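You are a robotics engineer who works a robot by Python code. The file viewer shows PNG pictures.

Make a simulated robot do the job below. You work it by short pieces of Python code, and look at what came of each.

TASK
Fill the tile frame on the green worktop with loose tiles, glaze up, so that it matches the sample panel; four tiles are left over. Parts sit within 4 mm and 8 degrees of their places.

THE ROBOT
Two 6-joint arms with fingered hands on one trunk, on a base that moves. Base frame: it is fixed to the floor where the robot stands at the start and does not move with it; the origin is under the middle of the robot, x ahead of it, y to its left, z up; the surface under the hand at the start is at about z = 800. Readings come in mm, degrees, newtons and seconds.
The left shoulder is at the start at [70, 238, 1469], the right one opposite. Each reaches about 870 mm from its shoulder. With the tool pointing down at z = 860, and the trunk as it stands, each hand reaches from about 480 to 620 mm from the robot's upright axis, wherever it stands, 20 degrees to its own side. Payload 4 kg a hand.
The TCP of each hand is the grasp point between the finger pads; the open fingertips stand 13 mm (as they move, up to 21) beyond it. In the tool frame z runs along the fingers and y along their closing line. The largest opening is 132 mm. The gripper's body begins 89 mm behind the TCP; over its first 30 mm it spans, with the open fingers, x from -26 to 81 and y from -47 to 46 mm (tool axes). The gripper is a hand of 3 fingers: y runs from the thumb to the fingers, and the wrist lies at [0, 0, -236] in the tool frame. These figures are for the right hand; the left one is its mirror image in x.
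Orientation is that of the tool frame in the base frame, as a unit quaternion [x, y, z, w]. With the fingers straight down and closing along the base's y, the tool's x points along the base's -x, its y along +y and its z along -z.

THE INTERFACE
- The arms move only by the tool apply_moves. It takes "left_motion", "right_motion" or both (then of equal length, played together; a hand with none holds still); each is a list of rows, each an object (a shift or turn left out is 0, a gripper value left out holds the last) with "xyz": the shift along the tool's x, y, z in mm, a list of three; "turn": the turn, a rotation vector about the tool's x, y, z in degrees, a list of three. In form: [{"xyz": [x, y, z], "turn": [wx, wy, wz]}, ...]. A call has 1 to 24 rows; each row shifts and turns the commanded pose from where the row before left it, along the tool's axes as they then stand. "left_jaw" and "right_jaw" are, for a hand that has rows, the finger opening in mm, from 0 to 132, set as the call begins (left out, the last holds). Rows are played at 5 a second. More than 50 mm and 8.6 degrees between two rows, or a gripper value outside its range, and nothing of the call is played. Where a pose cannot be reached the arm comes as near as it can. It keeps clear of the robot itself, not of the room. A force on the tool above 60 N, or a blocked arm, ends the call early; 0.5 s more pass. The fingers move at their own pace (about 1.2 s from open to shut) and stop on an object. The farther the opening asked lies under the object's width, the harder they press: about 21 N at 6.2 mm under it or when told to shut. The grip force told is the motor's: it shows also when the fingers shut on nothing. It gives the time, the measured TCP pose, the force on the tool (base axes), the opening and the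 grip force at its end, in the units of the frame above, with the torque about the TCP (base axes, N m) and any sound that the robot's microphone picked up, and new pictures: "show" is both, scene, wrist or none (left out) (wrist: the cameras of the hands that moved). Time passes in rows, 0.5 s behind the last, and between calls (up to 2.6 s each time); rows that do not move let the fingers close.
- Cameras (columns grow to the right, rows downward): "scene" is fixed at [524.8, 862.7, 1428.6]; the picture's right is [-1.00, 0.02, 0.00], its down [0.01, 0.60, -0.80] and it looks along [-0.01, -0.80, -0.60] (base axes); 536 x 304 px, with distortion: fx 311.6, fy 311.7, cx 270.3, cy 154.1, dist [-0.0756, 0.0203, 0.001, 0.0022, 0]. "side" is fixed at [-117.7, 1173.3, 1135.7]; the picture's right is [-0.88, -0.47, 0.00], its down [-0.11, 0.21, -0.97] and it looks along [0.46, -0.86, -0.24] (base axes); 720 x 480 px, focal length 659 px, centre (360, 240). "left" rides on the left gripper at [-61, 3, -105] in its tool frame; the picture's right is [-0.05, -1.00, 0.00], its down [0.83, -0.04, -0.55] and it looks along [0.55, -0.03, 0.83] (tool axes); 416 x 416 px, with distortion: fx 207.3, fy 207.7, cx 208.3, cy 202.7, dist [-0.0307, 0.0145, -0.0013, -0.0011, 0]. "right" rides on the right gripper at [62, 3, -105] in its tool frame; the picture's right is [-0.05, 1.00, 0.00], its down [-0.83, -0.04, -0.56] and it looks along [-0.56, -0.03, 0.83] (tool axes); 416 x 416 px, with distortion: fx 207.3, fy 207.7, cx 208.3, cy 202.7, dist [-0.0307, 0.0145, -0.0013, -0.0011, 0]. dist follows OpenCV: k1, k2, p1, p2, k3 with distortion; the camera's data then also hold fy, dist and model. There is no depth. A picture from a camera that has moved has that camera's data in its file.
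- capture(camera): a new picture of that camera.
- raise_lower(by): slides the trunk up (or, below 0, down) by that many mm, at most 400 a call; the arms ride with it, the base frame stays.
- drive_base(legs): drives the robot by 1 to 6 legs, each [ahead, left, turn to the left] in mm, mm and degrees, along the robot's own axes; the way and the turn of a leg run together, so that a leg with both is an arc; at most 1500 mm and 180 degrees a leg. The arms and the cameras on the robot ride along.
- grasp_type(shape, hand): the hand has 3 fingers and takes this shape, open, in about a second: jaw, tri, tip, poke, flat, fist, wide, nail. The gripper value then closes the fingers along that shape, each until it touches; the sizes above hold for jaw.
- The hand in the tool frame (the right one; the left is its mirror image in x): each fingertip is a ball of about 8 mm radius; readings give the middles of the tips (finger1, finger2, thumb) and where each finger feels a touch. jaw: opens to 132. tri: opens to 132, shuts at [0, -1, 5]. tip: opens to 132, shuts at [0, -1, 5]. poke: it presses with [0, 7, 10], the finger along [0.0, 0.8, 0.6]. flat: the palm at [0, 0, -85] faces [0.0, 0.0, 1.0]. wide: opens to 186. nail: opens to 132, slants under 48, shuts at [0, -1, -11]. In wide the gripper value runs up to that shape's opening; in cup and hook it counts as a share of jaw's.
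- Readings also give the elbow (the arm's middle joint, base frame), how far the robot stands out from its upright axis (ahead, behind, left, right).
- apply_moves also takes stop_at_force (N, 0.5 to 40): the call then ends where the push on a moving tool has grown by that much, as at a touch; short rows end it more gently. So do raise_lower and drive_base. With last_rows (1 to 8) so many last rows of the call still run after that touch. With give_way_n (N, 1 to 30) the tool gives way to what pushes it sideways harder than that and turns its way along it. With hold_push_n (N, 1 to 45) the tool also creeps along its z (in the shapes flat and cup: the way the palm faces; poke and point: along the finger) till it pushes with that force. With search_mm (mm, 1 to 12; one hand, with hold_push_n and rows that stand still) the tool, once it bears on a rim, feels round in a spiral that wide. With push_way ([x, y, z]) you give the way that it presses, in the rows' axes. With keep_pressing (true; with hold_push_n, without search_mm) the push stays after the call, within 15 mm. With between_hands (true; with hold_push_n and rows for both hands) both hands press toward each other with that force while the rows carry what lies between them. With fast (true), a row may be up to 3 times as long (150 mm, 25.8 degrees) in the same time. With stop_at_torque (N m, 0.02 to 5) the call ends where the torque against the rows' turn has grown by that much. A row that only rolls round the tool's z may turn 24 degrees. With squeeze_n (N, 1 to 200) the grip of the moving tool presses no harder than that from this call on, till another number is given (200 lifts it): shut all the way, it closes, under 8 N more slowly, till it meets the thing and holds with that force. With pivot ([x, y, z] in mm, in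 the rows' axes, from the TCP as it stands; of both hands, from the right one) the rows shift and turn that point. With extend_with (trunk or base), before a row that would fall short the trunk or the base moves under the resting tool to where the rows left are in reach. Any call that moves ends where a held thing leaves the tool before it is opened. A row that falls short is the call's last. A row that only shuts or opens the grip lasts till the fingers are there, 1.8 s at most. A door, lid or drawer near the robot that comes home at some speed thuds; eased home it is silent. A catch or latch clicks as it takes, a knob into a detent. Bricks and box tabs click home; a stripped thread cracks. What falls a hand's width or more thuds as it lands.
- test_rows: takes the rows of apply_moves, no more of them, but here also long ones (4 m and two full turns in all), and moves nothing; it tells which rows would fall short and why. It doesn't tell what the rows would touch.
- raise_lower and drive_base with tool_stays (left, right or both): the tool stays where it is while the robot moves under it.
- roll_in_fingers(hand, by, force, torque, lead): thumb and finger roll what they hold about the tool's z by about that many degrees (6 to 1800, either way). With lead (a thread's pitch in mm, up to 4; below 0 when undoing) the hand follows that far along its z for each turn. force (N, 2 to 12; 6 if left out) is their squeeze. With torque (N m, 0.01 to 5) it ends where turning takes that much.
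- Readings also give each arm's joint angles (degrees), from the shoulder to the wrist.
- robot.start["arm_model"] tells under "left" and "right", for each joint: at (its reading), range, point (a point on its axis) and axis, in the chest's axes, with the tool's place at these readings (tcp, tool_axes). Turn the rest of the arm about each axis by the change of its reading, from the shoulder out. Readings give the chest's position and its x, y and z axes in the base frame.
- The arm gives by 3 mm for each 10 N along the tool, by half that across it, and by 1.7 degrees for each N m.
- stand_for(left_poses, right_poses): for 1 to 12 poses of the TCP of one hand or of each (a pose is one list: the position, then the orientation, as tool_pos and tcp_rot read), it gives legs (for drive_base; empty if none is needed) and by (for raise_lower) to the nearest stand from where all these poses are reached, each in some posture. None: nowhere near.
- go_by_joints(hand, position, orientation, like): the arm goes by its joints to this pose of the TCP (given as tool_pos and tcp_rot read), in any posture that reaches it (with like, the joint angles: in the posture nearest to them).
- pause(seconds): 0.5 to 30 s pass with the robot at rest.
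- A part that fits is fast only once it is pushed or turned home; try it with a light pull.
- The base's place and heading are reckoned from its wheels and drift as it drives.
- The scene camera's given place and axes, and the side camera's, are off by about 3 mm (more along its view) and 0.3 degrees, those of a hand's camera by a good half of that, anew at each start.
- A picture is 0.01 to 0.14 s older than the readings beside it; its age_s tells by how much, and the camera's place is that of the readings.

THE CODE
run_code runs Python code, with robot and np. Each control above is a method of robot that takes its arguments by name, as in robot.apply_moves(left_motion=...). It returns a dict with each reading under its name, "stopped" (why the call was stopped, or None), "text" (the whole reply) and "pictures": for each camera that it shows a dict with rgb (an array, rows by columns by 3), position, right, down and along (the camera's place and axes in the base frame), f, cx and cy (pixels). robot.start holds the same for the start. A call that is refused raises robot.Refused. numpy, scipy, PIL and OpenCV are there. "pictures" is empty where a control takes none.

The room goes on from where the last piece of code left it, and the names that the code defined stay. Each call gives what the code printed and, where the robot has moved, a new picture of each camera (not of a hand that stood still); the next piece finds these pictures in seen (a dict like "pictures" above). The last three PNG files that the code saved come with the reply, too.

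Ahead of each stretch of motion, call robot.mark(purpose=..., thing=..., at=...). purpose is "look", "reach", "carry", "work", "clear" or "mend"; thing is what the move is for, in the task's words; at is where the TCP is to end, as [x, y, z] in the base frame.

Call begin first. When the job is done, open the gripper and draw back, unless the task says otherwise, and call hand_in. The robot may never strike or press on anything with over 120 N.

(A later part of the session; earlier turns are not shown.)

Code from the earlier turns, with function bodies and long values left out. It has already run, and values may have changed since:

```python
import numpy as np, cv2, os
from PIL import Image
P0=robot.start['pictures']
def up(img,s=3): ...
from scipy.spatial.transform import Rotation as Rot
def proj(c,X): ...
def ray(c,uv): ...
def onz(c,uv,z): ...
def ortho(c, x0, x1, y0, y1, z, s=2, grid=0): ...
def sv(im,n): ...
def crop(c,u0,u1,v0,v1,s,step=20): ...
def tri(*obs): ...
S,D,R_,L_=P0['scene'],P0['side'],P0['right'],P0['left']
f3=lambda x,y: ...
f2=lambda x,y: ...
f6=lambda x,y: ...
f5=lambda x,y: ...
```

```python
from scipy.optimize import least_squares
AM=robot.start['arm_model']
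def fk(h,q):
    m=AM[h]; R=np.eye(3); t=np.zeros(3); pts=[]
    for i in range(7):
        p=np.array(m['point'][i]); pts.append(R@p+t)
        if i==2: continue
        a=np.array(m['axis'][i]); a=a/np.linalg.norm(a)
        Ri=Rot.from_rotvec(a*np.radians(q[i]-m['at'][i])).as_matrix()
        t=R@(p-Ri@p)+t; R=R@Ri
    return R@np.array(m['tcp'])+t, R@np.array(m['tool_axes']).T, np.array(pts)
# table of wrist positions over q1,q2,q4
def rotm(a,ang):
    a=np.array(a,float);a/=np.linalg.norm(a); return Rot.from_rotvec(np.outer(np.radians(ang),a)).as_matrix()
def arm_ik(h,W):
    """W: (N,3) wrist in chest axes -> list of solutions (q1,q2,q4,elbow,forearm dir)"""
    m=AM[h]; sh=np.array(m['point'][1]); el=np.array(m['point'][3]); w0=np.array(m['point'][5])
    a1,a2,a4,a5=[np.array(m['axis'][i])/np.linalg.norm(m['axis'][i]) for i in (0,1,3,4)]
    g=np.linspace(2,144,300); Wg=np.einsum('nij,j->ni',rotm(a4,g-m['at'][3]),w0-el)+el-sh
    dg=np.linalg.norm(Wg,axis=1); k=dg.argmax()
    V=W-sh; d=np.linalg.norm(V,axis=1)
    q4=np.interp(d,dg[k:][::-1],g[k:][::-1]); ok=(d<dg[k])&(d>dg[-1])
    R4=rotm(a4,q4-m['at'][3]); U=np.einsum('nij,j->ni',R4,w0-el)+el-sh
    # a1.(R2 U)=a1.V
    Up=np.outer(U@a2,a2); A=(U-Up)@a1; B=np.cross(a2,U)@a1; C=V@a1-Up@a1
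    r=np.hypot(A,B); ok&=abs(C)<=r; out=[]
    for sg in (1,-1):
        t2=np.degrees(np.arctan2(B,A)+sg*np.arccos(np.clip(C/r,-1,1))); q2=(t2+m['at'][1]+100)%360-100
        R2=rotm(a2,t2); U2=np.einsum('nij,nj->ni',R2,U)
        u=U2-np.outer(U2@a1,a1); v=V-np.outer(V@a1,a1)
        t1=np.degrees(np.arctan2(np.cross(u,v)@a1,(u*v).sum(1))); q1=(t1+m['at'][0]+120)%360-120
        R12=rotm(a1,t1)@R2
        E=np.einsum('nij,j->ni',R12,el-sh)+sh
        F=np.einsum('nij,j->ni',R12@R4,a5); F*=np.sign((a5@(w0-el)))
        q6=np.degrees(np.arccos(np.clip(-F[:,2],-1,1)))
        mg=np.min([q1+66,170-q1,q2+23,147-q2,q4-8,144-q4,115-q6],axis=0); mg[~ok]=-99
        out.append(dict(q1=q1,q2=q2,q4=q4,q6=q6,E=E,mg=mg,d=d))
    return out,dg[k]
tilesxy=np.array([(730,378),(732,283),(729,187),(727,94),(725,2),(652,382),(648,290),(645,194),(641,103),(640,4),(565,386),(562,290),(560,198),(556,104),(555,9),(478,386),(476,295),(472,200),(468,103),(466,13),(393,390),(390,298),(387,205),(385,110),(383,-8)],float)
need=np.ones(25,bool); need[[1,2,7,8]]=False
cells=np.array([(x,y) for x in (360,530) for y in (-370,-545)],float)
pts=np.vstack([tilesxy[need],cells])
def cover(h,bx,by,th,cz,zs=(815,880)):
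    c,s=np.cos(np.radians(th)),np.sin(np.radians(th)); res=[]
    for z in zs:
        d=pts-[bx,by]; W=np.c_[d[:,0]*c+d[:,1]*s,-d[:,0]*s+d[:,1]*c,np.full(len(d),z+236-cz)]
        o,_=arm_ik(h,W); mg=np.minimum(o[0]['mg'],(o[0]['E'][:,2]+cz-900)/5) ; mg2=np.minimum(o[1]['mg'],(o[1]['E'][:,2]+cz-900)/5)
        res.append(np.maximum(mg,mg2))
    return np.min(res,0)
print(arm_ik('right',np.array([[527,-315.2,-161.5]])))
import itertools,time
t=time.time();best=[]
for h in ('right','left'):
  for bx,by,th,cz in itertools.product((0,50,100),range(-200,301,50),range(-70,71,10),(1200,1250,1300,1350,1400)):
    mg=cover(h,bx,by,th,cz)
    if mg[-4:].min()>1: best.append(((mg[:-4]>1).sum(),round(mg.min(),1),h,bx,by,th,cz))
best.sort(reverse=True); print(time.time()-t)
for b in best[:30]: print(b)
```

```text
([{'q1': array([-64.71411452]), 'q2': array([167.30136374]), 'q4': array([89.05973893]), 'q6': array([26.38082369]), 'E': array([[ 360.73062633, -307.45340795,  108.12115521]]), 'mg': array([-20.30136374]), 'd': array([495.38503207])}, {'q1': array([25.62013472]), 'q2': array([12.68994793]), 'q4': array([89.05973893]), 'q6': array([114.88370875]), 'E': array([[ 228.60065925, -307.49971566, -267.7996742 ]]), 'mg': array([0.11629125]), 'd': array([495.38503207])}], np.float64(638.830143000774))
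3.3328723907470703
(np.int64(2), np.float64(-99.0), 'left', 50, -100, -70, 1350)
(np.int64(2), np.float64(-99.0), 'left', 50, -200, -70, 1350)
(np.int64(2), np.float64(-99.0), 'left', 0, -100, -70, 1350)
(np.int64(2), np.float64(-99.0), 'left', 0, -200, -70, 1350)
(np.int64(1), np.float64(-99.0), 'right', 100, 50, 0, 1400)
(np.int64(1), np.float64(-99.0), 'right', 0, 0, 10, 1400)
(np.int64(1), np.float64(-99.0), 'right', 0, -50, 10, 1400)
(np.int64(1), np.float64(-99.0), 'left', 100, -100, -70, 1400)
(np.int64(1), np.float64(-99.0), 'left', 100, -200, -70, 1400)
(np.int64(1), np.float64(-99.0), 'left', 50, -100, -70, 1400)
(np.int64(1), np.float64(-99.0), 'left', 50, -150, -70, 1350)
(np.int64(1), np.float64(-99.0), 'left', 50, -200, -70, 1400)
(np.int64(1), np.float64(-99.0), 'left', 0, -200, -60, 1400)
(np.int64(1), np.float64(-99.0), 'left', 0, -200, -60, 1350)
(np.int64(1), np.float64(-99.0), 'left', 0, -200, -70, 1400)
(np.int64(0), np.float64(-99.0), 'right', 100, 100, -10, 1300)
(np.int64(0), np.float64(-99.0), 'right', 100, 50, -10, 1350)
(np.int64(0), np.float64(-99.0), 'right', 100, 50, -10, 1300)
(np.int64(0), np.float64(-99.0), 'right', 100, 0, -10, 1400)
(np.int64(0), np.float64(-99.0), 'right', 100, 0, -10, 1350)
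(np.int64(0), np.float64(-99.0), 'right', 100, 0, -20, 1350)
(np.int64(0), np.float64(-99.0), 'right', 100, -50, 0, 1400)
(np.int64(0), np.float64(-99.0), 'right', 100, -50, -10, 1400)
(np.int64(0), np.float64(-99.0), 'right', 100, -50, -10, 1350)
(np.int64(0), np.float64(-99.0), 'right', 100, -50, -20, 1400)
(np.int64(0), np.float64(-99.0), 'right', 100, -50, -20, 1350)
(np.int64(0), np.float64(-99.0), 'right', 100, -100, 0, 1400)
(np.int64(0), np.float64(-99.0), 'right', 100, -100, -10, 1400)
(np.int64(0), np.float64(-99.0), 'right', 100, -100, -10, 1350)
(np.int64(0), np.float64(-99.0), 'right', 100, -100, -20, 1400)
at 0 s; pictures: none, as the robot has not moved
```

```python
import matplotlib; matplotlib.use('Agg'); import matplotlib.pyplot as plt
fig,ax=plt.subplots(2,3,figsize=(15,11))
xs=np.arange(-300,800,10);ys=np.arange(-900,200,10);XX,YY=np.meshgrid(xs,ys,indexing='ij')
for a,cz in zip(ax.ravel(),(1200,1275,1350,1400,1450,1490)):
    W=np.c_[XX.ravel(),YY.ravel(),np.full(XX.size,820+236-cz)]
    o,_=arm_ik('right',W); mg=np.maximum(o[0]['mg'],o[1]['mg']).reshape(XX.shape)
    a.contourf(-YY,XX,mg,levels=[0,2,5,10,20,90],colors=['r','orange','y','g','b']); a.set_title(str(cz)); a.set_aspect('equal'); a.grid()
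plt.tight_layout();plt.savefig('a.png',dpi=80);plt.close()
```

```text
Traceback (most recent call last):
  File "code6", line 2, in <module>
    import matplotlib; matplotlib.use('Agg'); import matplotlib.pyplot as plt
    ^^^^^^^^^^^^^^^^^
ModuleNotFoundError: No module named 'matplotlib'
at 0 s; pictures: none, as the robot has not moved
```

```python
xs=np.arange(800,-300,-5);ys=np.arange(200,-900,-5);XX,YY=np.meshgrid(xs,ys,indexing='ij')
ims=[]
for cz in (1200,1275,1350,1400,1450,1490):
    W=np.c_[XX.ravel(),YY.ravel(),np.full(XX.size,820+236-cz)]
    o,_=arm_ik('right',W); mg=np.maximum(o[0]['mg'],o[1]['mg']).reshape(XX.shape)
    im=np.full(XX.shape+(3,),255,np.uint8)
    for l,c in zip([0,2,5,10,20],[(255,0,0),(255,160,0),(220,220,0),(0,180,0),(0,0,255)]): im[mg>l]=c
    im[(XX%100==0)|(YY%100==0)]=(150,150,150); im[(XX==0)|(YY==0)]=0
    im=cv2.resize(im,None,fx=2,fy=2,interpolation=0); cv2.putText(im,str(cz),(300,25),0,.8,(0,0,0),2); ims.append(im)
sv(np.vstack([np.hstack(ims[:3]),np.hstack(ims[3:])]),'a.png')
```

```text
at 0 s; pictures: a.png
```

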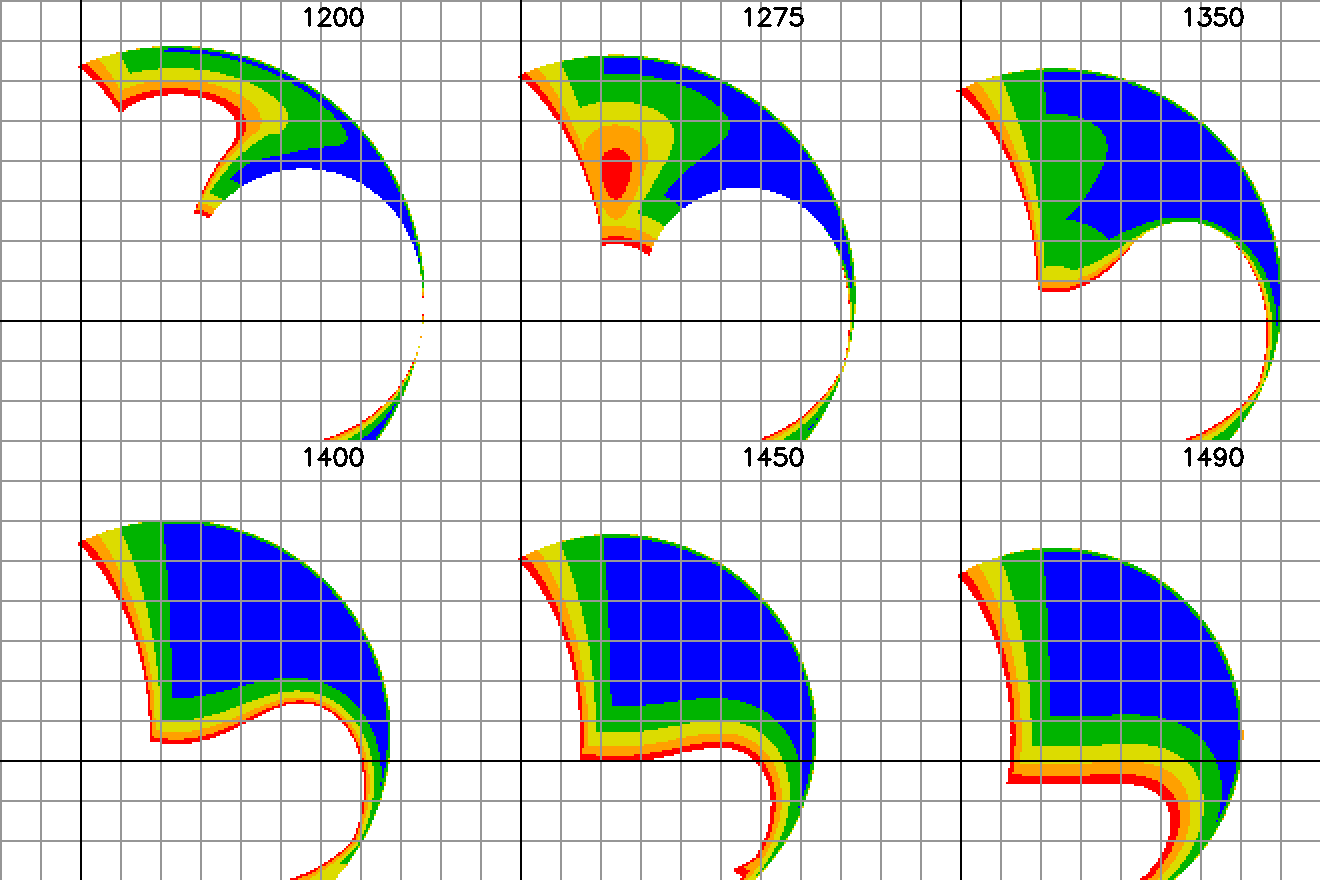

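```python
from scipy.ndimage import map_coordinates, gaussian_filter1d
def samp(c,X):
    uv=proj(c,X); im=c['rgb'].astype(np.float32)
    sh=uv.shape[:-1]; u=uv[...,0].ravel(); v=uv[...,1].ravel()
    o=np.stack([map_coordinates(im[...,k],[v,u],order=3,mode='nearest') for k in range(3)],-1)
    ok=(u>1)&(v>1)&(u<im.shape[1]-2)&(v<im.shape[0]-2)
    return o.reshape(sh+(3,)),ok.reshape(sh)
def edge_line(c,a,b,z,r=5,t0=.15,t1=.85,n=12):
    a=np.array(a,float);b=np.array(b,float);d=(b-a)/np.linalg.norm(b-a);nn=np.array([d[1],-d[0]]) # outward for CCW
    ts=np.linspace(t0,t1,n); s=np.arange(-r,r+.01,.1)
    p=a+ts[:,None]*(b-a); X=p[:,None]+s[None,:,None]*nn; X=np.concatenate([X,np.full(X.shape[:2]+(1,),z)],-1)
    col,ok=samp(c,X); g=np.linalg.norm(gaussian_filter1d(col,3,axis=1,order=1),axis=-1)
    k=g.argmax(1); ok=ok.all(1)&(k>0)&(k<len(s)-1)
    return (p+s[k][:,None]*nn)[ok],g.max(1)[ok]
def fitpoly(c,V,z,it=3):
    V=np.array(V,float)
    if np.cross(V[1]-V[0],V[2]-V[1])<0: V=V[::-1]
    for r in (5,3,2.5)[:it]:
        Ls=[]
        for i in range(len(V)):
            p,g=edge_line(c,V[i],V[(i+1)%len(V)],z,r); vx,vy,x0,y0=cv2.fitLine(p.astype(np.float32),cv2.DIST_HUBER,0,.01,.01).ravel(); Ls.append((np.array([vy,-vx]),vy*x0-vx*y0))
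        V=np.array([np.linalg.solve([Ls[i-1][0],Ls[i][0]],[Ls[i-1][1],Ls[i][1]]) for i in range(len(V))])
    return V
raw={'y':[(588,333),(637,345),(617,450),(570,440)],'g':[(730,366),(823,402),(802,447),(711,412)],'g2':[(231,303),(321,393),(292,420),(201,338)],'b':[(594,138),(675,246),(634,285),(553,182)],
'W1':[(529,537),(645,490),(611,566)],'W2':[(674,536),(760,506),(779,580)],'w1':[(377,183),(457,176),(426,227)],'w2':[(192,124),(249,179),(219,222)],'w3':[(425,513),(465,497),(443,546)],'r':[(842,645),(895,624),(912,661),(862,682)],'y2':[(836,537),(927,535),(920,572),(833,574)]}
for k,v in raw.items():
    V=fitpoly(L_,onz(L_,[f3(*p) for p in v],815)[:,:2],815)
    print(k,V.mean(0).round(1),np.linalg.norm(V-np.roll(V,1,0),axis=1).round(1))
for p in [(360,795),(345,900),(400,1100),(530,1085),(300,870)]: print(onz(L_,f3(*p),0).round())
sv(ortho(R_,390,580,-590,-330,813,5,10),'a.png')
sv(ortho(R_,590,820,-410,-170,820,5,10),'b.png')
```

```text
y [560.4 198.3] [58.  28.6 59.3 29.1]
g [557.2 104.8] [28.7 58.4 28.3 58.5]
g2 [567.1 385.2] [29.  58.3 29.2 58.7]
b [645.6 195. ] [30.7 58.9 27.3 58.4]
W1 [475.2 201.6] [58.8 57.9 82.4]
W2 [472.  108.1] [82.1 57.7 58.3]
w1 [649.  288.3] [28.3 28.4 40. ]
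w2 [652.6 381.9] [40.1 28.3 28.4]
w3 [478.4 294.7] [30.  42.5 28.6]
r [387.3  -7.8] [39.2 40.  40.5 41. ]
y2 [468.9  14.8] [28.7 58.6 28.7 58.9]
[[-804.  875.    0.]]
[[-1345.  1028.     0.]]
[[-3116.  1118.     0.]]
[[-2886.   466.     0.]]
[[-1183.  1138.     0.]]
at 0 s; pictures: a.png, b.png
```

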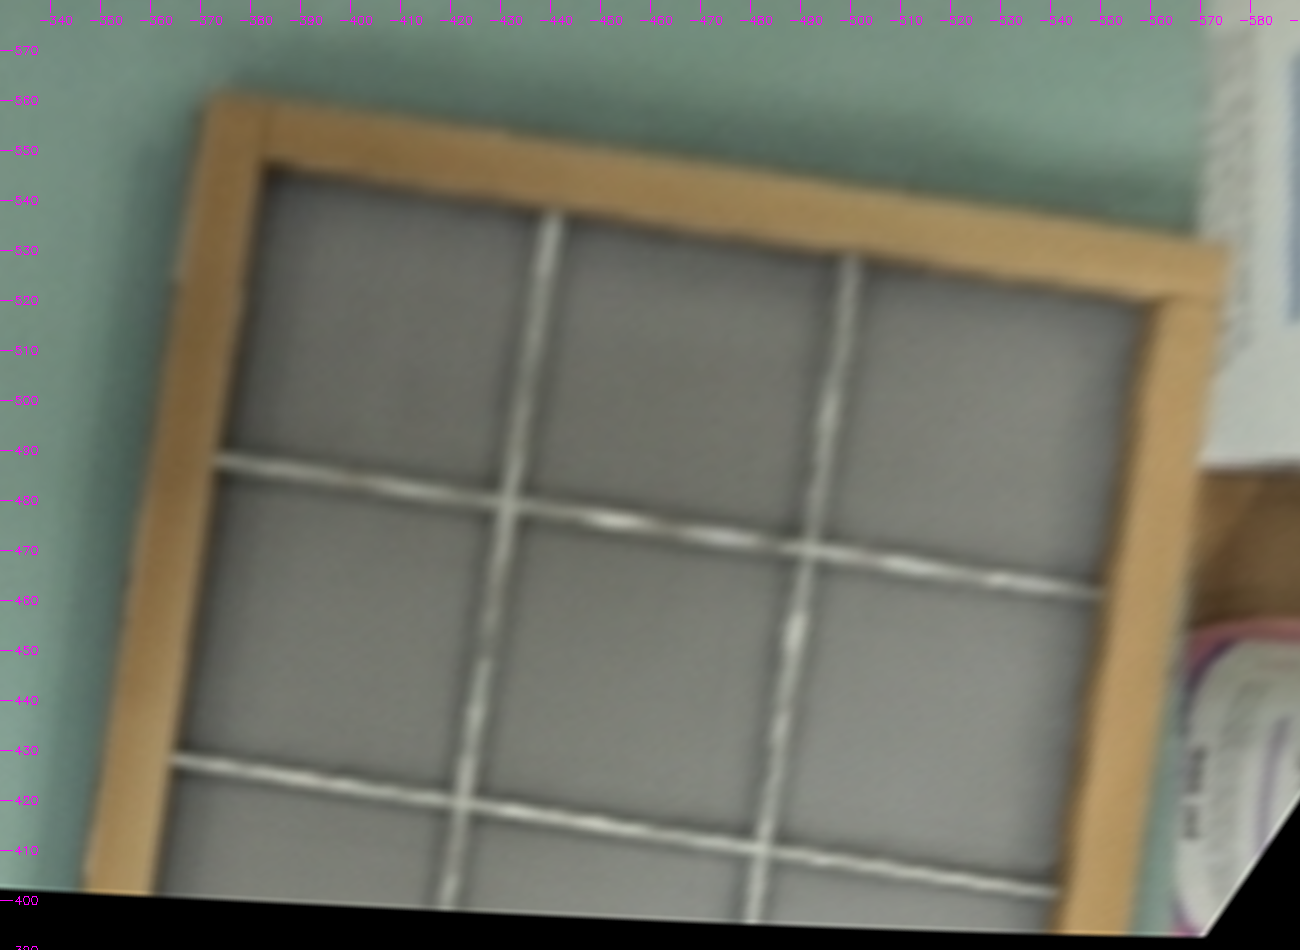

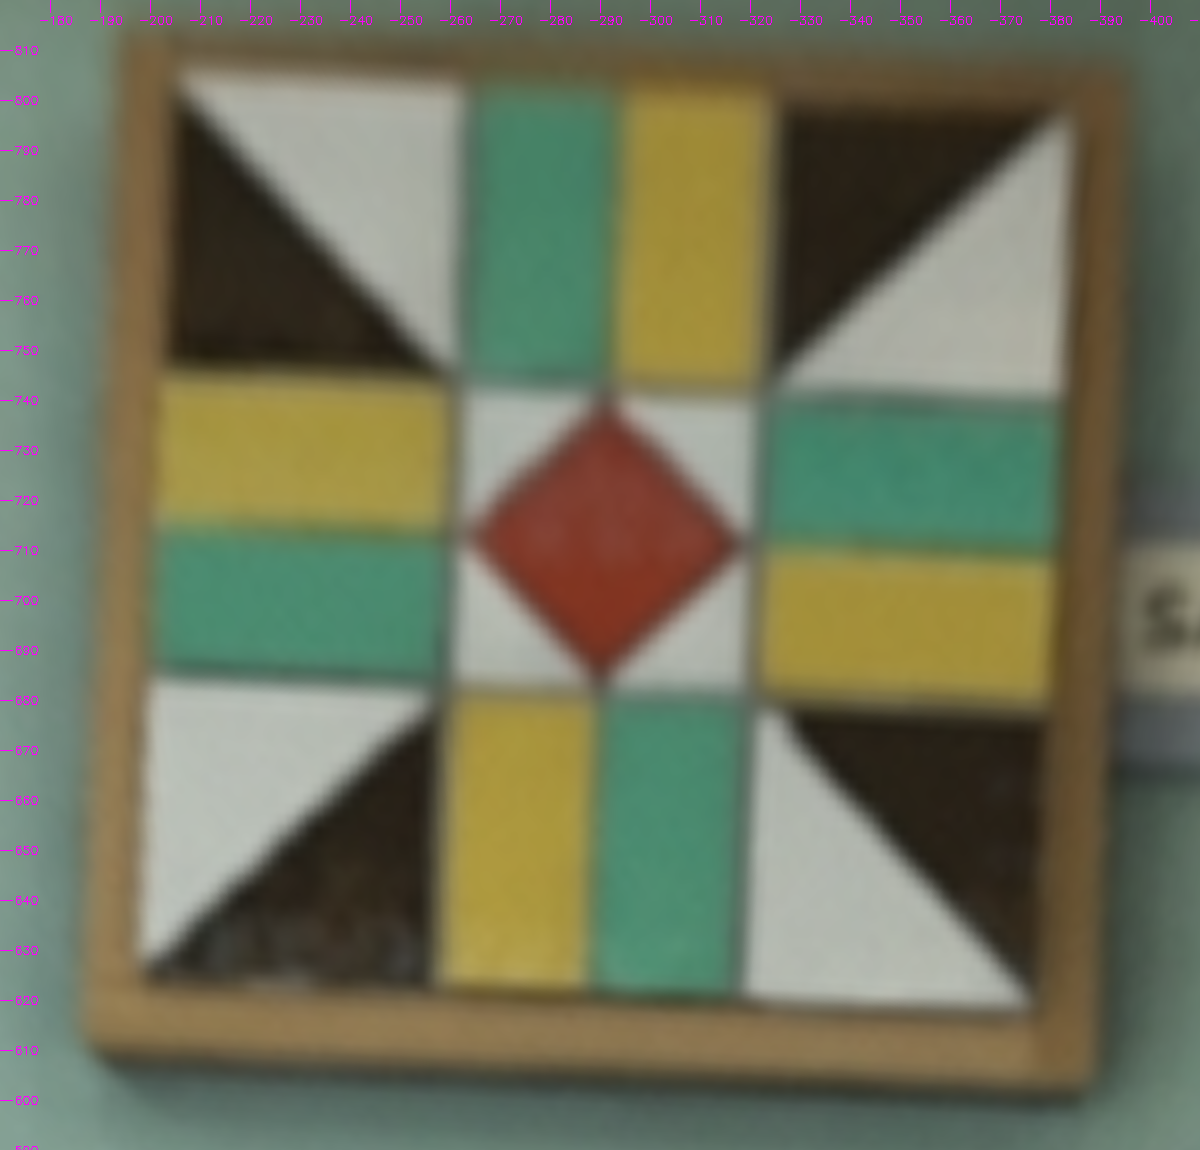

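```python
def R2(a): a=np.radians(a); return np.array([[np.cos(a),-np.sin(a)],[np.sin(a),np.cos(a)]])
def margin(P,cz,zs=(815,885)):
    res=[]
    for z in zs:
        o,_=arm_ik('right',np.c_[P,np.full(len(P),z+236-cz)]); o=o[1]
        res.append(np.min([o['mg'],(o['q4']-22)/2,70-o['q2'],(-P[:,1]-40)/5],0))
    return np.min(res,0)
FC=np.array([444.7,-457.1]);FA=-9.1
cellp=np.array([FC+R2(FA)@[u,v] for u in (-90,90) for v in (-90,90)])
out=[]
G=np.array(list(itertools.product((0,35,70),range(-50,501,25),range(-10,71,5))),float)
def rel(G,p):
    d=p-G[:,:2];c,s=np.cos(np.radians(G[:,2])),np.sin(np.radians(G[:,2])); return np.c_[d[:,0]*c+d[:,1]*s,-d[:,0]*s+d[:,1]*c]
for cz in (1330,1350,1370,1390,1410):
    okp=np.all([margin(rel(G,p),cz)>2 for p in cellp],0)
    okt=np.array([margin(rel(G,p),cz)>3 for p in tilesxy[need]])
    for g in G[okp]:
        cost=np.hypot(np.linalg.norm(G[:,:2]-g[:2],axis=1),6*(G[:,2]-g[2])); cost[cost>0]+=100
        cs=np.array([cost[o].min() if o.any() else 9999 for o in okt]); out.append((round(cs.sum()),int((cs==0).sum()),cz,g.tolist()))
out.sort(); 
for o in out[:15]: print(o)
```

```text
(6261, 0, 1410, [0.0, -50.0, 5.0])
(6402, 0, 1370, [0.0, -25.0, 0.0])
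(6454, 0, 1410, [35.0, -25.0, 0.0])
(6527, 0, 1390, [70.0, 25.0, -5.0])
(6608, 0, 1350, [35.0, 0.0, -5.0])
(6625, 0, 1350, [0.0, -50.0, 0.0])
(6633, 0, 1370, [35.0, 0.0, -5.0])
(6663, 0, 1370, [0.0, -50.0, 0.0])
(6684, 0, 1390, [35.0, -50.0, 0.0])
(6707, 0, 1390, [0.0, -50.0, 0.0])
(6726, 0, 1410, [35.0, -50.0, 0.0])
(6786, 0, 1390, [70.0, 0.0, -5.0])
(6789, 0, 1410, [70.0, 0.0, -5.0])
(6791, 0, 1330, [70.0, 50.0, -10.0])
(6877, 0, 1350, [35.0, -25.0, -5.0])
at 0 s; pictures: none, as the robot has not moved
```

```python
print(robot.start['right_tool_pos'],robot.start['right_tcp_rot'])
PIT=60.5
DIM=dict(rect=(58.5,28.5),big=57.4,small=27.4,sq=40.8)
def shape(kind):
    # local frame: +x = closing direction (thumb -> fingers), origin = centroid
    if kind=='rect': l,w=DIM['rect']; return np.array([[-w/2,-l/2],[w/2,-l/2],[w/2,l/2],[-w/2,l/2]])
    if kind=='sq': a=DIM['sq']/2; return np.array([[-a,-a],[a,-a],[a,a],[-a,a]])
    h=DIM[kind]/np.sqrt(2); return np.array([[-h/3,-h],[2*h/3,0],[-h/3,h]])
def poly(kind,p): return shape(kind)@R2(p[2]).T+np.array(p[:2])
def grip_off(kind):
    if kind in('rect','sq'): return 0.5
    h=DIM[kind]/np.sqrt(2); return ((2*h/3-0.7)+(-h/3-8))/2+0.5
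def grip_w(kind):
    if kind=='rect': return DIM['rect'][1]
    if kind=='sq': return DIM['sq']
    return DIM[kind]/np.sqrt(2)+7.3-16.5
# ortho pixel corners read from the top-down views (left camera: 2 px/mm; scene: 1.4 px/mm)
def fromL(v): return onz(L_,proj(L_,[[850-y/2,480-x/2,808] for x,y in v]),815)[:,:2]
def fromS(v): return onz(S,proj(S,[[850-y/1.4,480-x/1.4,808] for x,y in v]),815)[:,:2]+[1.5,2]
TV={'s1':('small',fromL([(342,739),(398,715),(360,792)])),'s2':('small',fromL([(339,396),(418,384),(382,429)])),'s3':('small',fromL([(176,356),(220,396),(177,434)])),'s4':('small',fromS([(678,144),(704,194),(657,186)])),
'g1':('rect',fromL([(706,543),(819,578),(801,634),(688,598)])),'g2':('rect',fromL([(169,505),(244,592),(200,631),(124,543)])),'g3':('rect',fromS([(110,486),(187,508),(177,546),(99,523)])),'g4':('rect',fromS([(537,128),(592,183),(560,213),(508,155)])),
'y1':('rect',fromL([(873,741),(994,735),(999,794),(879,804)])),'y2':('rect',fromL([(545,519),(601,528),(583,646),(526,636)])),'y3':('rect',fromL([(517,870),(614,936),(584,986),(484,922)])),'y4':('rect',fromL([(344,858),(422,947),(379,988),(301,898)])),
'k1':('big',fromL([(898,525),(1021,628),(908,635)])),'k2':('big',fromL([(864,420),(968,373),(1018,474)])),'k3':('big',fromL([(705,892),(819,903),(697,1005)])),'k4':('big',fromL([(395,491),(408,653),(320,578)])),
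'w1':('big',fromL([(660,753),(768,711),(811,819)])),'w2':('big',fromL([(472,767),(620,695),(580,807)])),'w3':('big',fromS([(94,590),(173,620),(143,694)])),'w4':('big',fromS([(174,100),(177,212),(116,160)])),
'r':('sq',fromL([(924,919),(990,879),(1036,952),(973,992)]))}
def pose_of(kind,V):
    c=V.mean(0); E=np.roll(V,-1,0)-V; Ls=np.linalg.norm(E,axis=1); i=Ls.argmax(); d=E[i]/Ls[i]; n=np.array([-d[1],d[0]])
    if (c-V[i])@n<0: n=-n
    return np.array([*c,np.degrees(np.arctan2(n[1],n[0]))])
TILE={k:dict(kind=kd,p=pose_of(kd,V)) for k,(kd,V) in TV.items()}
for k,t in TILE.items(): print(k,t['kind'],t['p'].round(1))
wrap=lambda a:(a+180)%360-180
SLOT={}
for i in range(4):
    Rr=R2(90*i); p=PIT
    SLOT[f'S{i}']=('small',np.r_[Rr@[p/3,p/3],wrap(45+90*i)])
    SLOT[f'G{i}']=('rect',np.r_[Rr@[p,p/4],wrap(90+90*i)])
    SLOT[f'Y{i}']=('rect',np.r_[Rr@[p,-p/4],wrap(90+90*i)])
    SLOT[f'K{i}']=('big',np.r_[Rr@[p-p/6,p+p/6],wrap(135+90*i)])
    SLOT[f'W{i}']=('big',np.r_[Rr@[p+p/6,p-p/6],wrap(-45+90*i)])
SLOT['R']=('sq',np.array([0,0,45.]))
def comp(a,b): return np.r_[np.array(a[:2])+R2(a[2])@np.array(b[:2]),wrap(a[2]+b[2])]
def inv(a): return np.r_[-(R2(-a[2])@np.array(a[:2])),-a[2]]
def Rdown(psi):
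    y=np.array([np.cos(np.radians(psi)),np.sin(np.radians(psi)),0]); z=np.array([0,0,-1.]); return np.c_[np.cross(y,z),y,z]
def ik(pr,z,cz):
    """pr: (x,y,psi) in the robot's axes"""
    o,_=arm_ik('right',np.array([[pr[0],pr[1],z+236-cz]])); o=o[1]
    q=np.array([o['q1'][0],o['q2'][0],0,o['q4'][0],0,-o['q6'][0],0]); Rt=Rdown(pr[2])
    m=AM['right']; q0=q.copy(); q0[4:]=m['at'][4:]; q0[4]=0;q0[5]=-90;q0[6]=0
    def res(w):
        q[4:]=w; return Rot.from_matrix(fk('right',q)[1].T@Rt).as_rotvec()
    best=None
    for s7 in (-pr[2],):
        r=least_squares(res,[q[1]*.8,-o['q6'][0],wrap(s7-q[1]*.7)])
    q[4:]=r.x; q[6]=wrap(q[6]); return q.round(1),round(float(o['mg'][0]),1)
FR=np.array([*FC,FA])
for st,cz in (((45,-10,0),1385),):
    for k,(kd,p) in SLOT.items():
        g=comp(comp(FR,p),(grip_off(kd),0,0)); print(k,g.round(),*ik(comp(inv(st),g),825,cz))
# picture of the plan on the sample for a check
im=ortho(R_,590,820,-410,-170,820,4).copy(); SP_=np.array([711.5,-290.5,-2])
for k,(kd,p) in SLOT.items():
    V=poly(kd,comp(SP_,p)); px=np.c_[(-170-V[:,1])*4,(820-V[:,0])*4]; cv2.polylines(im,[px.astype(np.int32)],True,(255,0,255),1); cv2.putText(im,k,tuple((px.mean(0)+[-12,6]).astype(int)),0,.7,(0,120,255),2)
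sv(im,'a.png')
```

```text
[534.9, -315.6, 1067.3] [0.0, 1.0, 0.0, -0.001]
s1 small [479.1 294.6  63.7]
s2 small [ 648.6  288.2 -171.4]
s3 small [652.4 380.7 -89.3]
s4 small [724.5   6.3 117.5]
g1 rect [557.8 105.  -17.7]
g2 rect [567.8 384.1 -49.2]
g3 rect [483.6 385.1 -16.4]
g4 rect [728.   98.4 -48.1]
y1 rect [ 469.4   15.4 -177.2]
y2 rect [560.7 198.   81.3]
y3 rect [390.9 204.9 -32.6]
y4 rect [393.7 297.2 -49.1]
k1 big [554.   12.4 140.1]
k2 big [639.1   8.6 -19.3]
k3 big [388.6 111.4  39.9]
k4 big [564.8 290.9  94.6]
w1 big [473.1 108.5 -23.6]
w2 big [ 475.3  201.1 -154.1]
w3 big [399.6 389.8 -64.8]
w4 big [736.7 376.4  91.5]
r sq [387.5  -6.5 -56.1]
S0 [ 467. -441.   36.] [  3.   29.3   0.   81.8  29.4 -86.1 -39.9] 28.9
G0 [ 507. -451.   81.] [ 12.   27.    0.   71.3  26.4 -85.4 -89.3] 29.6
Y0 [ 502. -481.   81.] [ 12.3  30.2   0.   68.3  29.6 -83.6 -91.7] 31.4
K0 [ 504. -393.  126.] [   9.5   20.7    0.    78.4   20.4  -88.9 -130. ] 26.1
W0 [ 524. -421.  -54.] [ 14.5  22.5   0.   70.6  21.8 -86.7  46.8] 28.3
S1 [ 428. -435.  126.] [  -5.3   32.4    0.    90.1   32.4  -85.  -125.8] 30.0
G1 [ 439. -395.  171.] [  -3.4   25.8    0.    92.    25.8  -88.5 -170. ] 26.5
Y1 [ 469. -400.  171.] [   2.6   24.1    0.    85.7   24.1  -88.8 -172.7] 26.2
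K1 [ 381. -398. -144.] [-15.2  31.7   0.  101.6  30.7 -84.9 150.2] 30.1
W1 [ 408. -378.   36.] [ -9.4  25.6   0.   98.7  25.3 -88.6 -32.1] 26.4
S2 [ 422. -473. -144.] [ -6.   37.8   0.   86.6  38.1 -81.5 142. ] 33.5
G2 [ 382. -463.  -99.] [-15.2  41.6   0.   94.6  40.9 -78.4 102.2] 36.6
Y2 [ 387. -433.  -99.] [-14.1  36.8   0.   97.2  36.  -81.9 103.4] 33.1
K2 [ 385. -521.  -54.] [-13.5  47.3   0.   85.9  48.1 -73.9  51. ] 41.1
W2 [ 365. -493.  126.] [ -19.2   47.7    0.    93.1   46.9  -73.2 -123.5] 41.8
S3 [ 461. -480.  -54.] [  2.9  34.1   0.   78.2  34.3 -83.3  47.4] 31.7
G3 [ 451. -519.   -9.] [  2.3  38.7   0.   74.2  39.4 -80.2  -0.9] 34.8
Y3 [ 421. -515.   -9.] [ -5.1  42.    0.   80.9  42.9 -78.4   2.9] 36.6
K3 [ 509. -516.   36.] [ 16.4  32.4   0.   60.2  31.3 -81.1 -51.5] 33.9
W3 [ 481. -536. -144.] [ 11.1  36.5   0.   63.9  36.3 -80.1 128.7] 34.9
R [ 445. -457.   36.] [ -1.3  33.4   0.   84.4  33.6 -84.2 -39. ] 30.8
at 0 s; pictures: a.png
```

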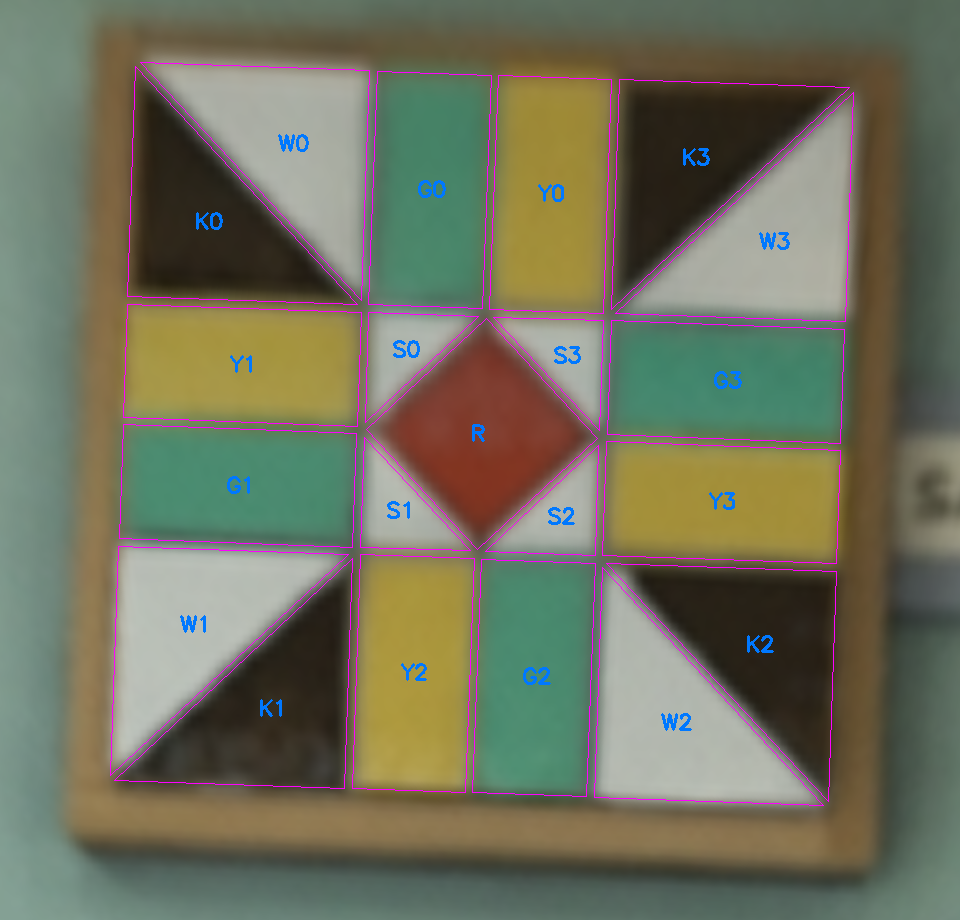

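```python
import pickle
LAST=dict(robot.start); LOG=[]
def upd(r):
    global LAST
    LAST=r; LOG.append({k:v for k,v in r.items() if k!='pictures'}); 
    if r.get('stopped'): print('STOPPED:',r['stopped'])
    return r
def pose(r=None):
    r=r or LAST; return np.array(r['right_tool_pos'],float),Rot.from_quat(r['right_tcp_rot']).as_matrix()
def psi_of(R): return np.degrees(np.arctan2(R[1,1],R[0,1]))
def stand(): return np.array(LAST['robot x, y, heading'],float)
def brief(r=None):
    r=r or LAST; p,R=pose(r)
    print('t',r['clock'],'p',p,'psi %.2f'%psi_of(R),'zaxis',np.degrees(R[:2,2]).round(2),'F',r['right_contact_force'],'w',r['right_gripper_width'],'gf',r['right_gripper_force'],'base',r['robot x, y, heading'],'cz',r['chest position'][2])
def to_rows(poses,p,R):
    rows=[]
    for p1,R1 in poses:
        rows.append({'xyz':(R.T@(p1-p)).round(3).tolist(),'turn':np.degrees(Rot.from_matrix(R.T@R1).as_rotvec()).round(3).tolist()}); p,R=p1,R1
    return rows
def sstep(s,a=0,b=1): s=np.clip((s-a)/(b-a),0,1); return s*s*(3-2*s)
def plan(curve,step=42,dstep=8.2,level=True,nmin=2):
    """curve(s)->(xyz, psi offset from now); rows with gentle start and end"""
    p0,R0=pose(); ps0=psi_of(R0); tilt=Rot.from_matrix(R0@Rdown(ps0).T).as_rotvec()
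    s=np.linspace(0,1,400); C=[curve(x) for x in s]; Pp=np.array([c[0] for c in C]); A=np.array([c[1] for c in C])
    cost=np.r_[0,np.cumsum(np.maximum(np.linalg.norm(np.diff(Pp,axis=0),axis=1)/step,abs(np.diff(A))/dstep)+1e-9)]
    n=max(nmin,int(np.ceil(cost[-1]+1.0))); w=np.ones(n); w[0]=.6; w[-1]=.4
    if n<=2: w=np.array([.65,.35])[:n]
    u=np.cumsum(w)/w.sum()*cost[-1]; out=[]
    for j,x in enumerate(np.interp(u,cost,s)):
        p,a=curve(x); out.append((np.array(p,float),Rot.from_rotvec(tilt*((1-(j+1)/n) if level else 1)).as_matrix()@Rdown(ps0+a)))
    return to_rows(out,p0,R0)
def dpsi_to(psi):
    """turn that keeps the last joint inside its range"""
    h=stand()[2]; return wrap(psi-h-DEAD+180)-wrap(psi_of(pose()[1])-h-DEAD+180)
DEAD=180
def line(p1,psi=None,zlead=(0,1),xylead=(0,1)):
    p0,R0=pose(); p1=np.array(p1,float); d=0 if psi is None else dpsi_to(psi)
    def lin(s,ab): return s if ab==(0,1) else sstep(s,*ab)
    return lambda s:(np.r_[p0[:2]+(p1-p0)[:2]*lin(s,xylead),p0[2]+(p1[2]-p0[2])*lin(s,zlead)],d*lin(s,xylead))
def play(rows,jaw=None,test=True,**kw):
    if test:
        t=robot.test_rows(right_motion=rows[:24])
        if VERB: print(t['text'][:400])
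    for i in range(0,len(rows),24):
        a=dict(right_motion=rows[i:i+24],**kw)
        if jaw is not None: a['right_jaw']=float(jaw)
        r=upd(robot.apply_moves(**a))
        if r['stopped']: break
    return r
VERB=True
def cap(cam='right'): return robot.capture(camera=cam)['pictures'][cam]
CZ=1385; PLACE=np.array([50.,0,8])
def grip_pose(kind,p,flip=0): return comp(comp(p,(0,0,flip)),(grip_off(kind),0,0))
def pick_stand(g,frm=PLACE):
    G=np.array(list(itertools.product((frm[0],70),np.r_[frm[1],np.arange(20,421,20)],np.arange(10,71,2.))),float)
    P=rel(G,g[:2]); ok=np.ones(len(G),bool)
    for z in (812,895):
        o=arm_ik('right',np.c_[P,np.full(len(P),z+236-CZ)])[0][1]
        ok&=(o['mg']>4)&(o['q4']>38)&(o['q2']>-9)&(o['q2']<55)&(-P[:,1]>110)
    ok&=abs(wrap(g[2]-G[:,2]))<150
    cost=np.hypot(np.linalg.norm(G[:,:2]-frm[:2],axis=1),5*(G[:,2]-frm[2])); cost[~ok]=1e9
    return G[cost.argmin()],cost.min()
for k,t in TILE.items():
    for fl in ((0,180) if t['kind']=='rect' else (0,)):
        g=grip_pose(t['kind'],t['p'],fl); st,c=pick_stand(g); pr=comp(inv(st),g); print(k,fl,st,round(c),pr.round(),ik(pr,812,CZ)[0])
for k in ('W2','K2','K1','K0','W3','K3','S1'):
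    kd,p=SLOT[k]; pr=comp(inv(PLACE),grip_pose(kd,comp(FR,p))); print(k,pr.round(),ik(pr,820,CZ),ik(pr,895,CZ))
```

```text
s1 0 [50. 80. 50.] 225 [ 440. -191.   14.] [  4.9  -7.1   0.   86.   -7.1 -91.1 -13.2]
s2 0 [70. 80. 40.] 180 [ 578. -213.  149.] [  35.1   -2.4    0.    42.9   -2.   -78.2 -146.8]
s3 0 [ 70. 120.  48.] 234 [ 584. -258. -137.] [ 37.2   2.    0.   39.3   1.7 -76.8 135.6]
s4 0 [70. 20. 26.] 94 [ 582. -300.   91.] [ 37.6   6.1   0.   38.3   5.  -76.2 -96.4]
g1 0 [50. 60. 28.] 117 [ 470. -199.  -46.] [ 10.6  -5.3   0.   79.2  -5.2 -90.   46.7]
g1 180 [50. 60. 28.] 117 [ 469. -198.  134.] [  10.4   -5.5    0.    79.4   -5.4  -90.  -133.3]
g2 0 [50. 80. 46.] 206 [ 578. -162.  -95.] [ 36.6  -7.4   0.   39.6  -6.1 -76.8 101.1]
g2 180 [50. 80. 46.] 206 [ 578. -161.   85.] [ 36.7  -7.5   0.   39.5  -6.2 -76.7 -78.9]
g3 0 [50. 60. 56.] 247 [ 512. -178.  -72.] [ 19.2  -7.2   0.   67.1  -6.8 -86.7  75.2]
g3 180 [50. 60. 56.] 247 [ 512. -177.  108.] [  19.2   -7.3    0.    67.2   -6.9  -86.7 -104.7]
g4 0 [70. 60. 32.] 136 [ 578. -317.  -80.] [ 36.8   7.8   0.   39.2   6.4 -76.6  73.9]
g4 180 [70. 60. 32.] 136 [ 578. -316.  100.] [  36.7    7.7    0.    39.4    6.4  -76.6 -106. ]
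y1 0 [50.  0. 34.] 130 [ 356. -222.  149.] [ -10.2   -3.2    0.   102.3   -3.1  -92.3 -149.5]
y1 180 [50. 40. 26.] 98 [ 367. -206.  -23.] [ -8.3  -6.1   0.  100.3  -6.  -92.1  22.1]
y2 0 [50. 60. 36.] 152 [ 495. -188.   45.] [ 15.5  -6.3   0.   72.5  -6.1 -88.3 -43.4]
y2 180 [50. 60. 36.] 152 [ 494. -189. -135.] [ 15.4  -6.3   0.   72.7  -6.  -88.4 136.5]
y3 0 [ 50. 160.  46.] 248 [ 269. -215.  -79.] [-25.8  -6.    0.  114.4  -5.4 -88.6  76.2]
y3 180 [ 50. 120.  52.] 251 [ 277. -216.   95.] [-24.4  -5.5   0.  113.5  -5.  -89.2 -97.6]
y4 0 [50. 60. 64.] 286 [ 364. -205. -113.] [ -8.8  -6.3   0.  100.8  -6.2 -92.1 111.9]
y4 180 [50. 60. 64.] 286 [ 364. -205.   67.] [ -8.7  -6.4   0.  100.7  -6.3 -92.1 -68.1]
k1 0 [50. 40. 20.] 72 [ 463. -196.  120.] [   9.2   -5.9    0.    80.9   -5.8  -90.3 -119.1]
k2 0 [50. 20. 16.] 45 [ 566. -175.  -35.] [ 32.2  -6.4   0.   47.3  -5.5 -79.9  39.7]
k3 0 [ 50. 120.  38.] 192 [ 264. -215.    2.] [-26.7  -5.9   0.  114.9  -5.3 -88.3  -4.4]
k4 0 [50. 60. 42.] 180 [ 539. -171.   53.] [ 25.3  -7.5   0.   58.   -6.8 -83.8 -48.6]
w1 0 [50. 80. 32.] 144 [ 376. -202.  -56.] [ -6.7  -6.6   0.   98.7  -6.5 -92.1  54.6]
w2 0 [50.  0. 56.] 240 [ 402. -239.  150.] [  -1.9    0.3    0.    94.2    0.3  -92.4 -149.9]
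w3 0 [50. 20. 68.] 301 [ 472. -188. -133.] [ 11.   -6.9   0.   78.4  -6.7 -89.7 134.1]
w4 0 [ 70. 160.  58.] 297 [ 539. -449.   34.] [ 33.6  21.3   0.   39.2  18.2 -75.6 -50.4]
r 0 [50. 80. 24.] 113 [ 273. -217.  -80.] [-25.   -5.3   0.  113.9  -4.8 -89.   78. ]
W2 [ 244. -532.  118.] (array([ -39.5,   64.3,    0. ,   94.1,   61.4,  -52.6, -113.3]), 26.5) (array([-55.2,  90. ,   0. , 106.4,  68. , -38.2, -90.7]), -99.0)
K2 [ 260. -563.  -62.] (array([-33.5,  62.6,   0. ,  87. ,  64.4, -55.3,  58.8]), 32.5) (array([-52.9,  90. ,   0. ,  99.4,  77.9, -38.3,  77.4]), -99.0)
K1 [ 272. -440. -152.] (array([-30. ,  47.9,   0. , 104. ,  43.3, -70. , 163.1]), 36.0) (array([ -44.3,   79.1,    0. ,  116.5,   58.5,  -55.7, -175.9]), 21.7)
K0 [ 395. -452.  118.] (array([  -2.1,   34.1,    0. ,   83.8,   34.3,  -82.9, -121.4]), 32.1) (array([  -4.3,   43. ,    0. ,   96.4,   42.9,  -90.5, -113.6]), 24.5)
W3 [ 352. -591. -152.] (array([ -4.3,  49. ,   0. ,  67.4,  52.5, -71.4, 134.3]), 43.6) (array([-13.3,  62.7,   0. ,  81.2,  64.8, -72.9, 143.9]), 42.1)
K3 [ 382. -575.   28.] (array([  2.2,  44.6,   0. ,  64.9,  46.7, -74.7, -45.9]), 40.3) (array([ -4.2,  55.5,   0. ,  79. ,  56.7, -79.9, -37.1]), 35.1)
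S1 [ 314. -483.  118.] (array([ -20.2,   47.6,    0. ,   93.2,   46.8,  -72.1, -115.5]), 42.9) (array([ -29.7,   68. ,    0. ,  105.5,   61.1,  -67.2, -102.3]), 36.3)
at 0 s; pictures: none, as the robot has not moved
```

```python
def best_stand(g,frm,place=False):
    if place: G=itertools.product(np.r_[min(frm[0],50),0,25,50],np.r_[frm[1],np.arange(-20,301,20)],np.arange(-16,31,2.))
    else: G=itertools.product(np.r_[min(frm[0],50),25,50],np.r_[frm[1],np.arange(0,421,20)],np.arange(10,71,2.))
    G=np.array(list(G),float); P=rel(G,g[:2]); ok=np.ones(len(G),bool)
    for z in (812,895):
        o=arm_ik('right',np.c_[P,np.full(len(P),z+236-CZ)])[0][1]
        ok&=(o['mg']>4)&(o['q4']>40)&(o['q2']>-9)&(o['q2']<50)&(-P[:,1]>110)
    ok&=abs(wrap(g[2]-G[:,2]+(4 if place else 0)))<152
    cost=np.hypot(np.linalg.norm(G[:,:2]-frm[:2],axis=1),5*(G[:,2]-frm[2])); cost[~ok]=1e9
    assert ok.any()
    return G[cost.argmin()]
g=grip_pose('small',TILE['s1']['p']); ST=best_stand(g,stand()); print(g,ST)
robot.mark(purpose='reach',thing='small white triangle tile',at=[g[0],g[1],890])
r=upd(robot.raise_lower(by=-83)); brief()
F0=cap('right'); sv(up(F0['rgb'],3),'a.png')
def camtool(c,r=None):
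    p,R=pose(r); return R.T@(c['position']-p), R.T@np.c_[c['right'],c['down'],c['along']]
print(camtool(F0),camtool(R_,robot.start)); print(r['text'])
```

```text
[478.83024044 294.07335573  63.73273796] [ 3.5 60.  46. ]
t 1.6 p [ 534.7 -316.7  985. ] psi 90.00 zaxis [0. 0.] F [0.4, 0.0, -0.3] w 131.8 gf 0.1 base [3.5, 5.9, 0.4] cz 1385.3
(array([  62.6,    2.7, -103.4]), array([[-0.0519, -0.83  , -0.5552],
       [ 0.9987, -0.0437, -0.0281],
       [-0.001 , -0.556 ,  0.8312]])) (array([  62.40527539,    1.8       , -102.57539472]), array([[-5.17990964e-02, -8.29788739e-01, -5.55762890e-01],
       [ 9.98700000e-01, -4.34000000e-02, -2.84000000e-02],
       [-5.03599096e-04, -5.56460689e-01,  8.30890137e-01]]))
clock: 1.6
left_tool_pos: [592.0, 186.9, 981.2]
left_tcp_rot: [-0.001, 1.0, 0.001, -0.001]
left_contact_force: [-0.2, -0.5, 0.0]
left_moment: [0.03, 0.0, 0.0]
left_gripper_width: 132.1
left_gripper_force: 0.0
left_shape: jaw
left_fingertips: [[-12.5, 73.6, 5.4], [11.7, 74.0, 4.7], [0.0, -74.8, 3.6]]
left_joint angles: [35.9, -6.6, 0.0, 73.0, -5.7, -108.9, 92.0]
left_elbow: [281.8, 199.4, 1145.0]
right_tool_pos: [534.7, -316.7, 985.0]
right_tcp_rot: [0.0, 1.0, 0.0, 0.0]
right_contact_force: [0.4, 0.0, -0.3]
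right_moment: [0.02, 0.0, 0.01]
right_gripper_width: 131.8
right_gripper_force: 0.1
right_shape: jaw
right_fingertips: [[11.7, 73.6, 4.6], [-12.2, 73.7, 4.3], [-0.1, -74.8, 4.1]]
right_joint angles: [25.7, 12.7, 0.0, 89.1, 12.7, -114.7, -90.2]
right_elbow: [233.4, -309.2, 1117.0]
trunk travel left (down, up): [-831.0, 109.0]
robot x, y, heading: [3.5, 5.9, 0.4]
stands out: [680.0, 235.0, 298.0, 402.0]
chest position: [3.7, -0.8, 1385.3]
chest axes: [[1.0, 0.0, -0.003], [0.0, 1.0, 0.0005], [0.003, -0.0005, 1.0]]
at 2 s; pictures: scene, right, left, side, a.png
```

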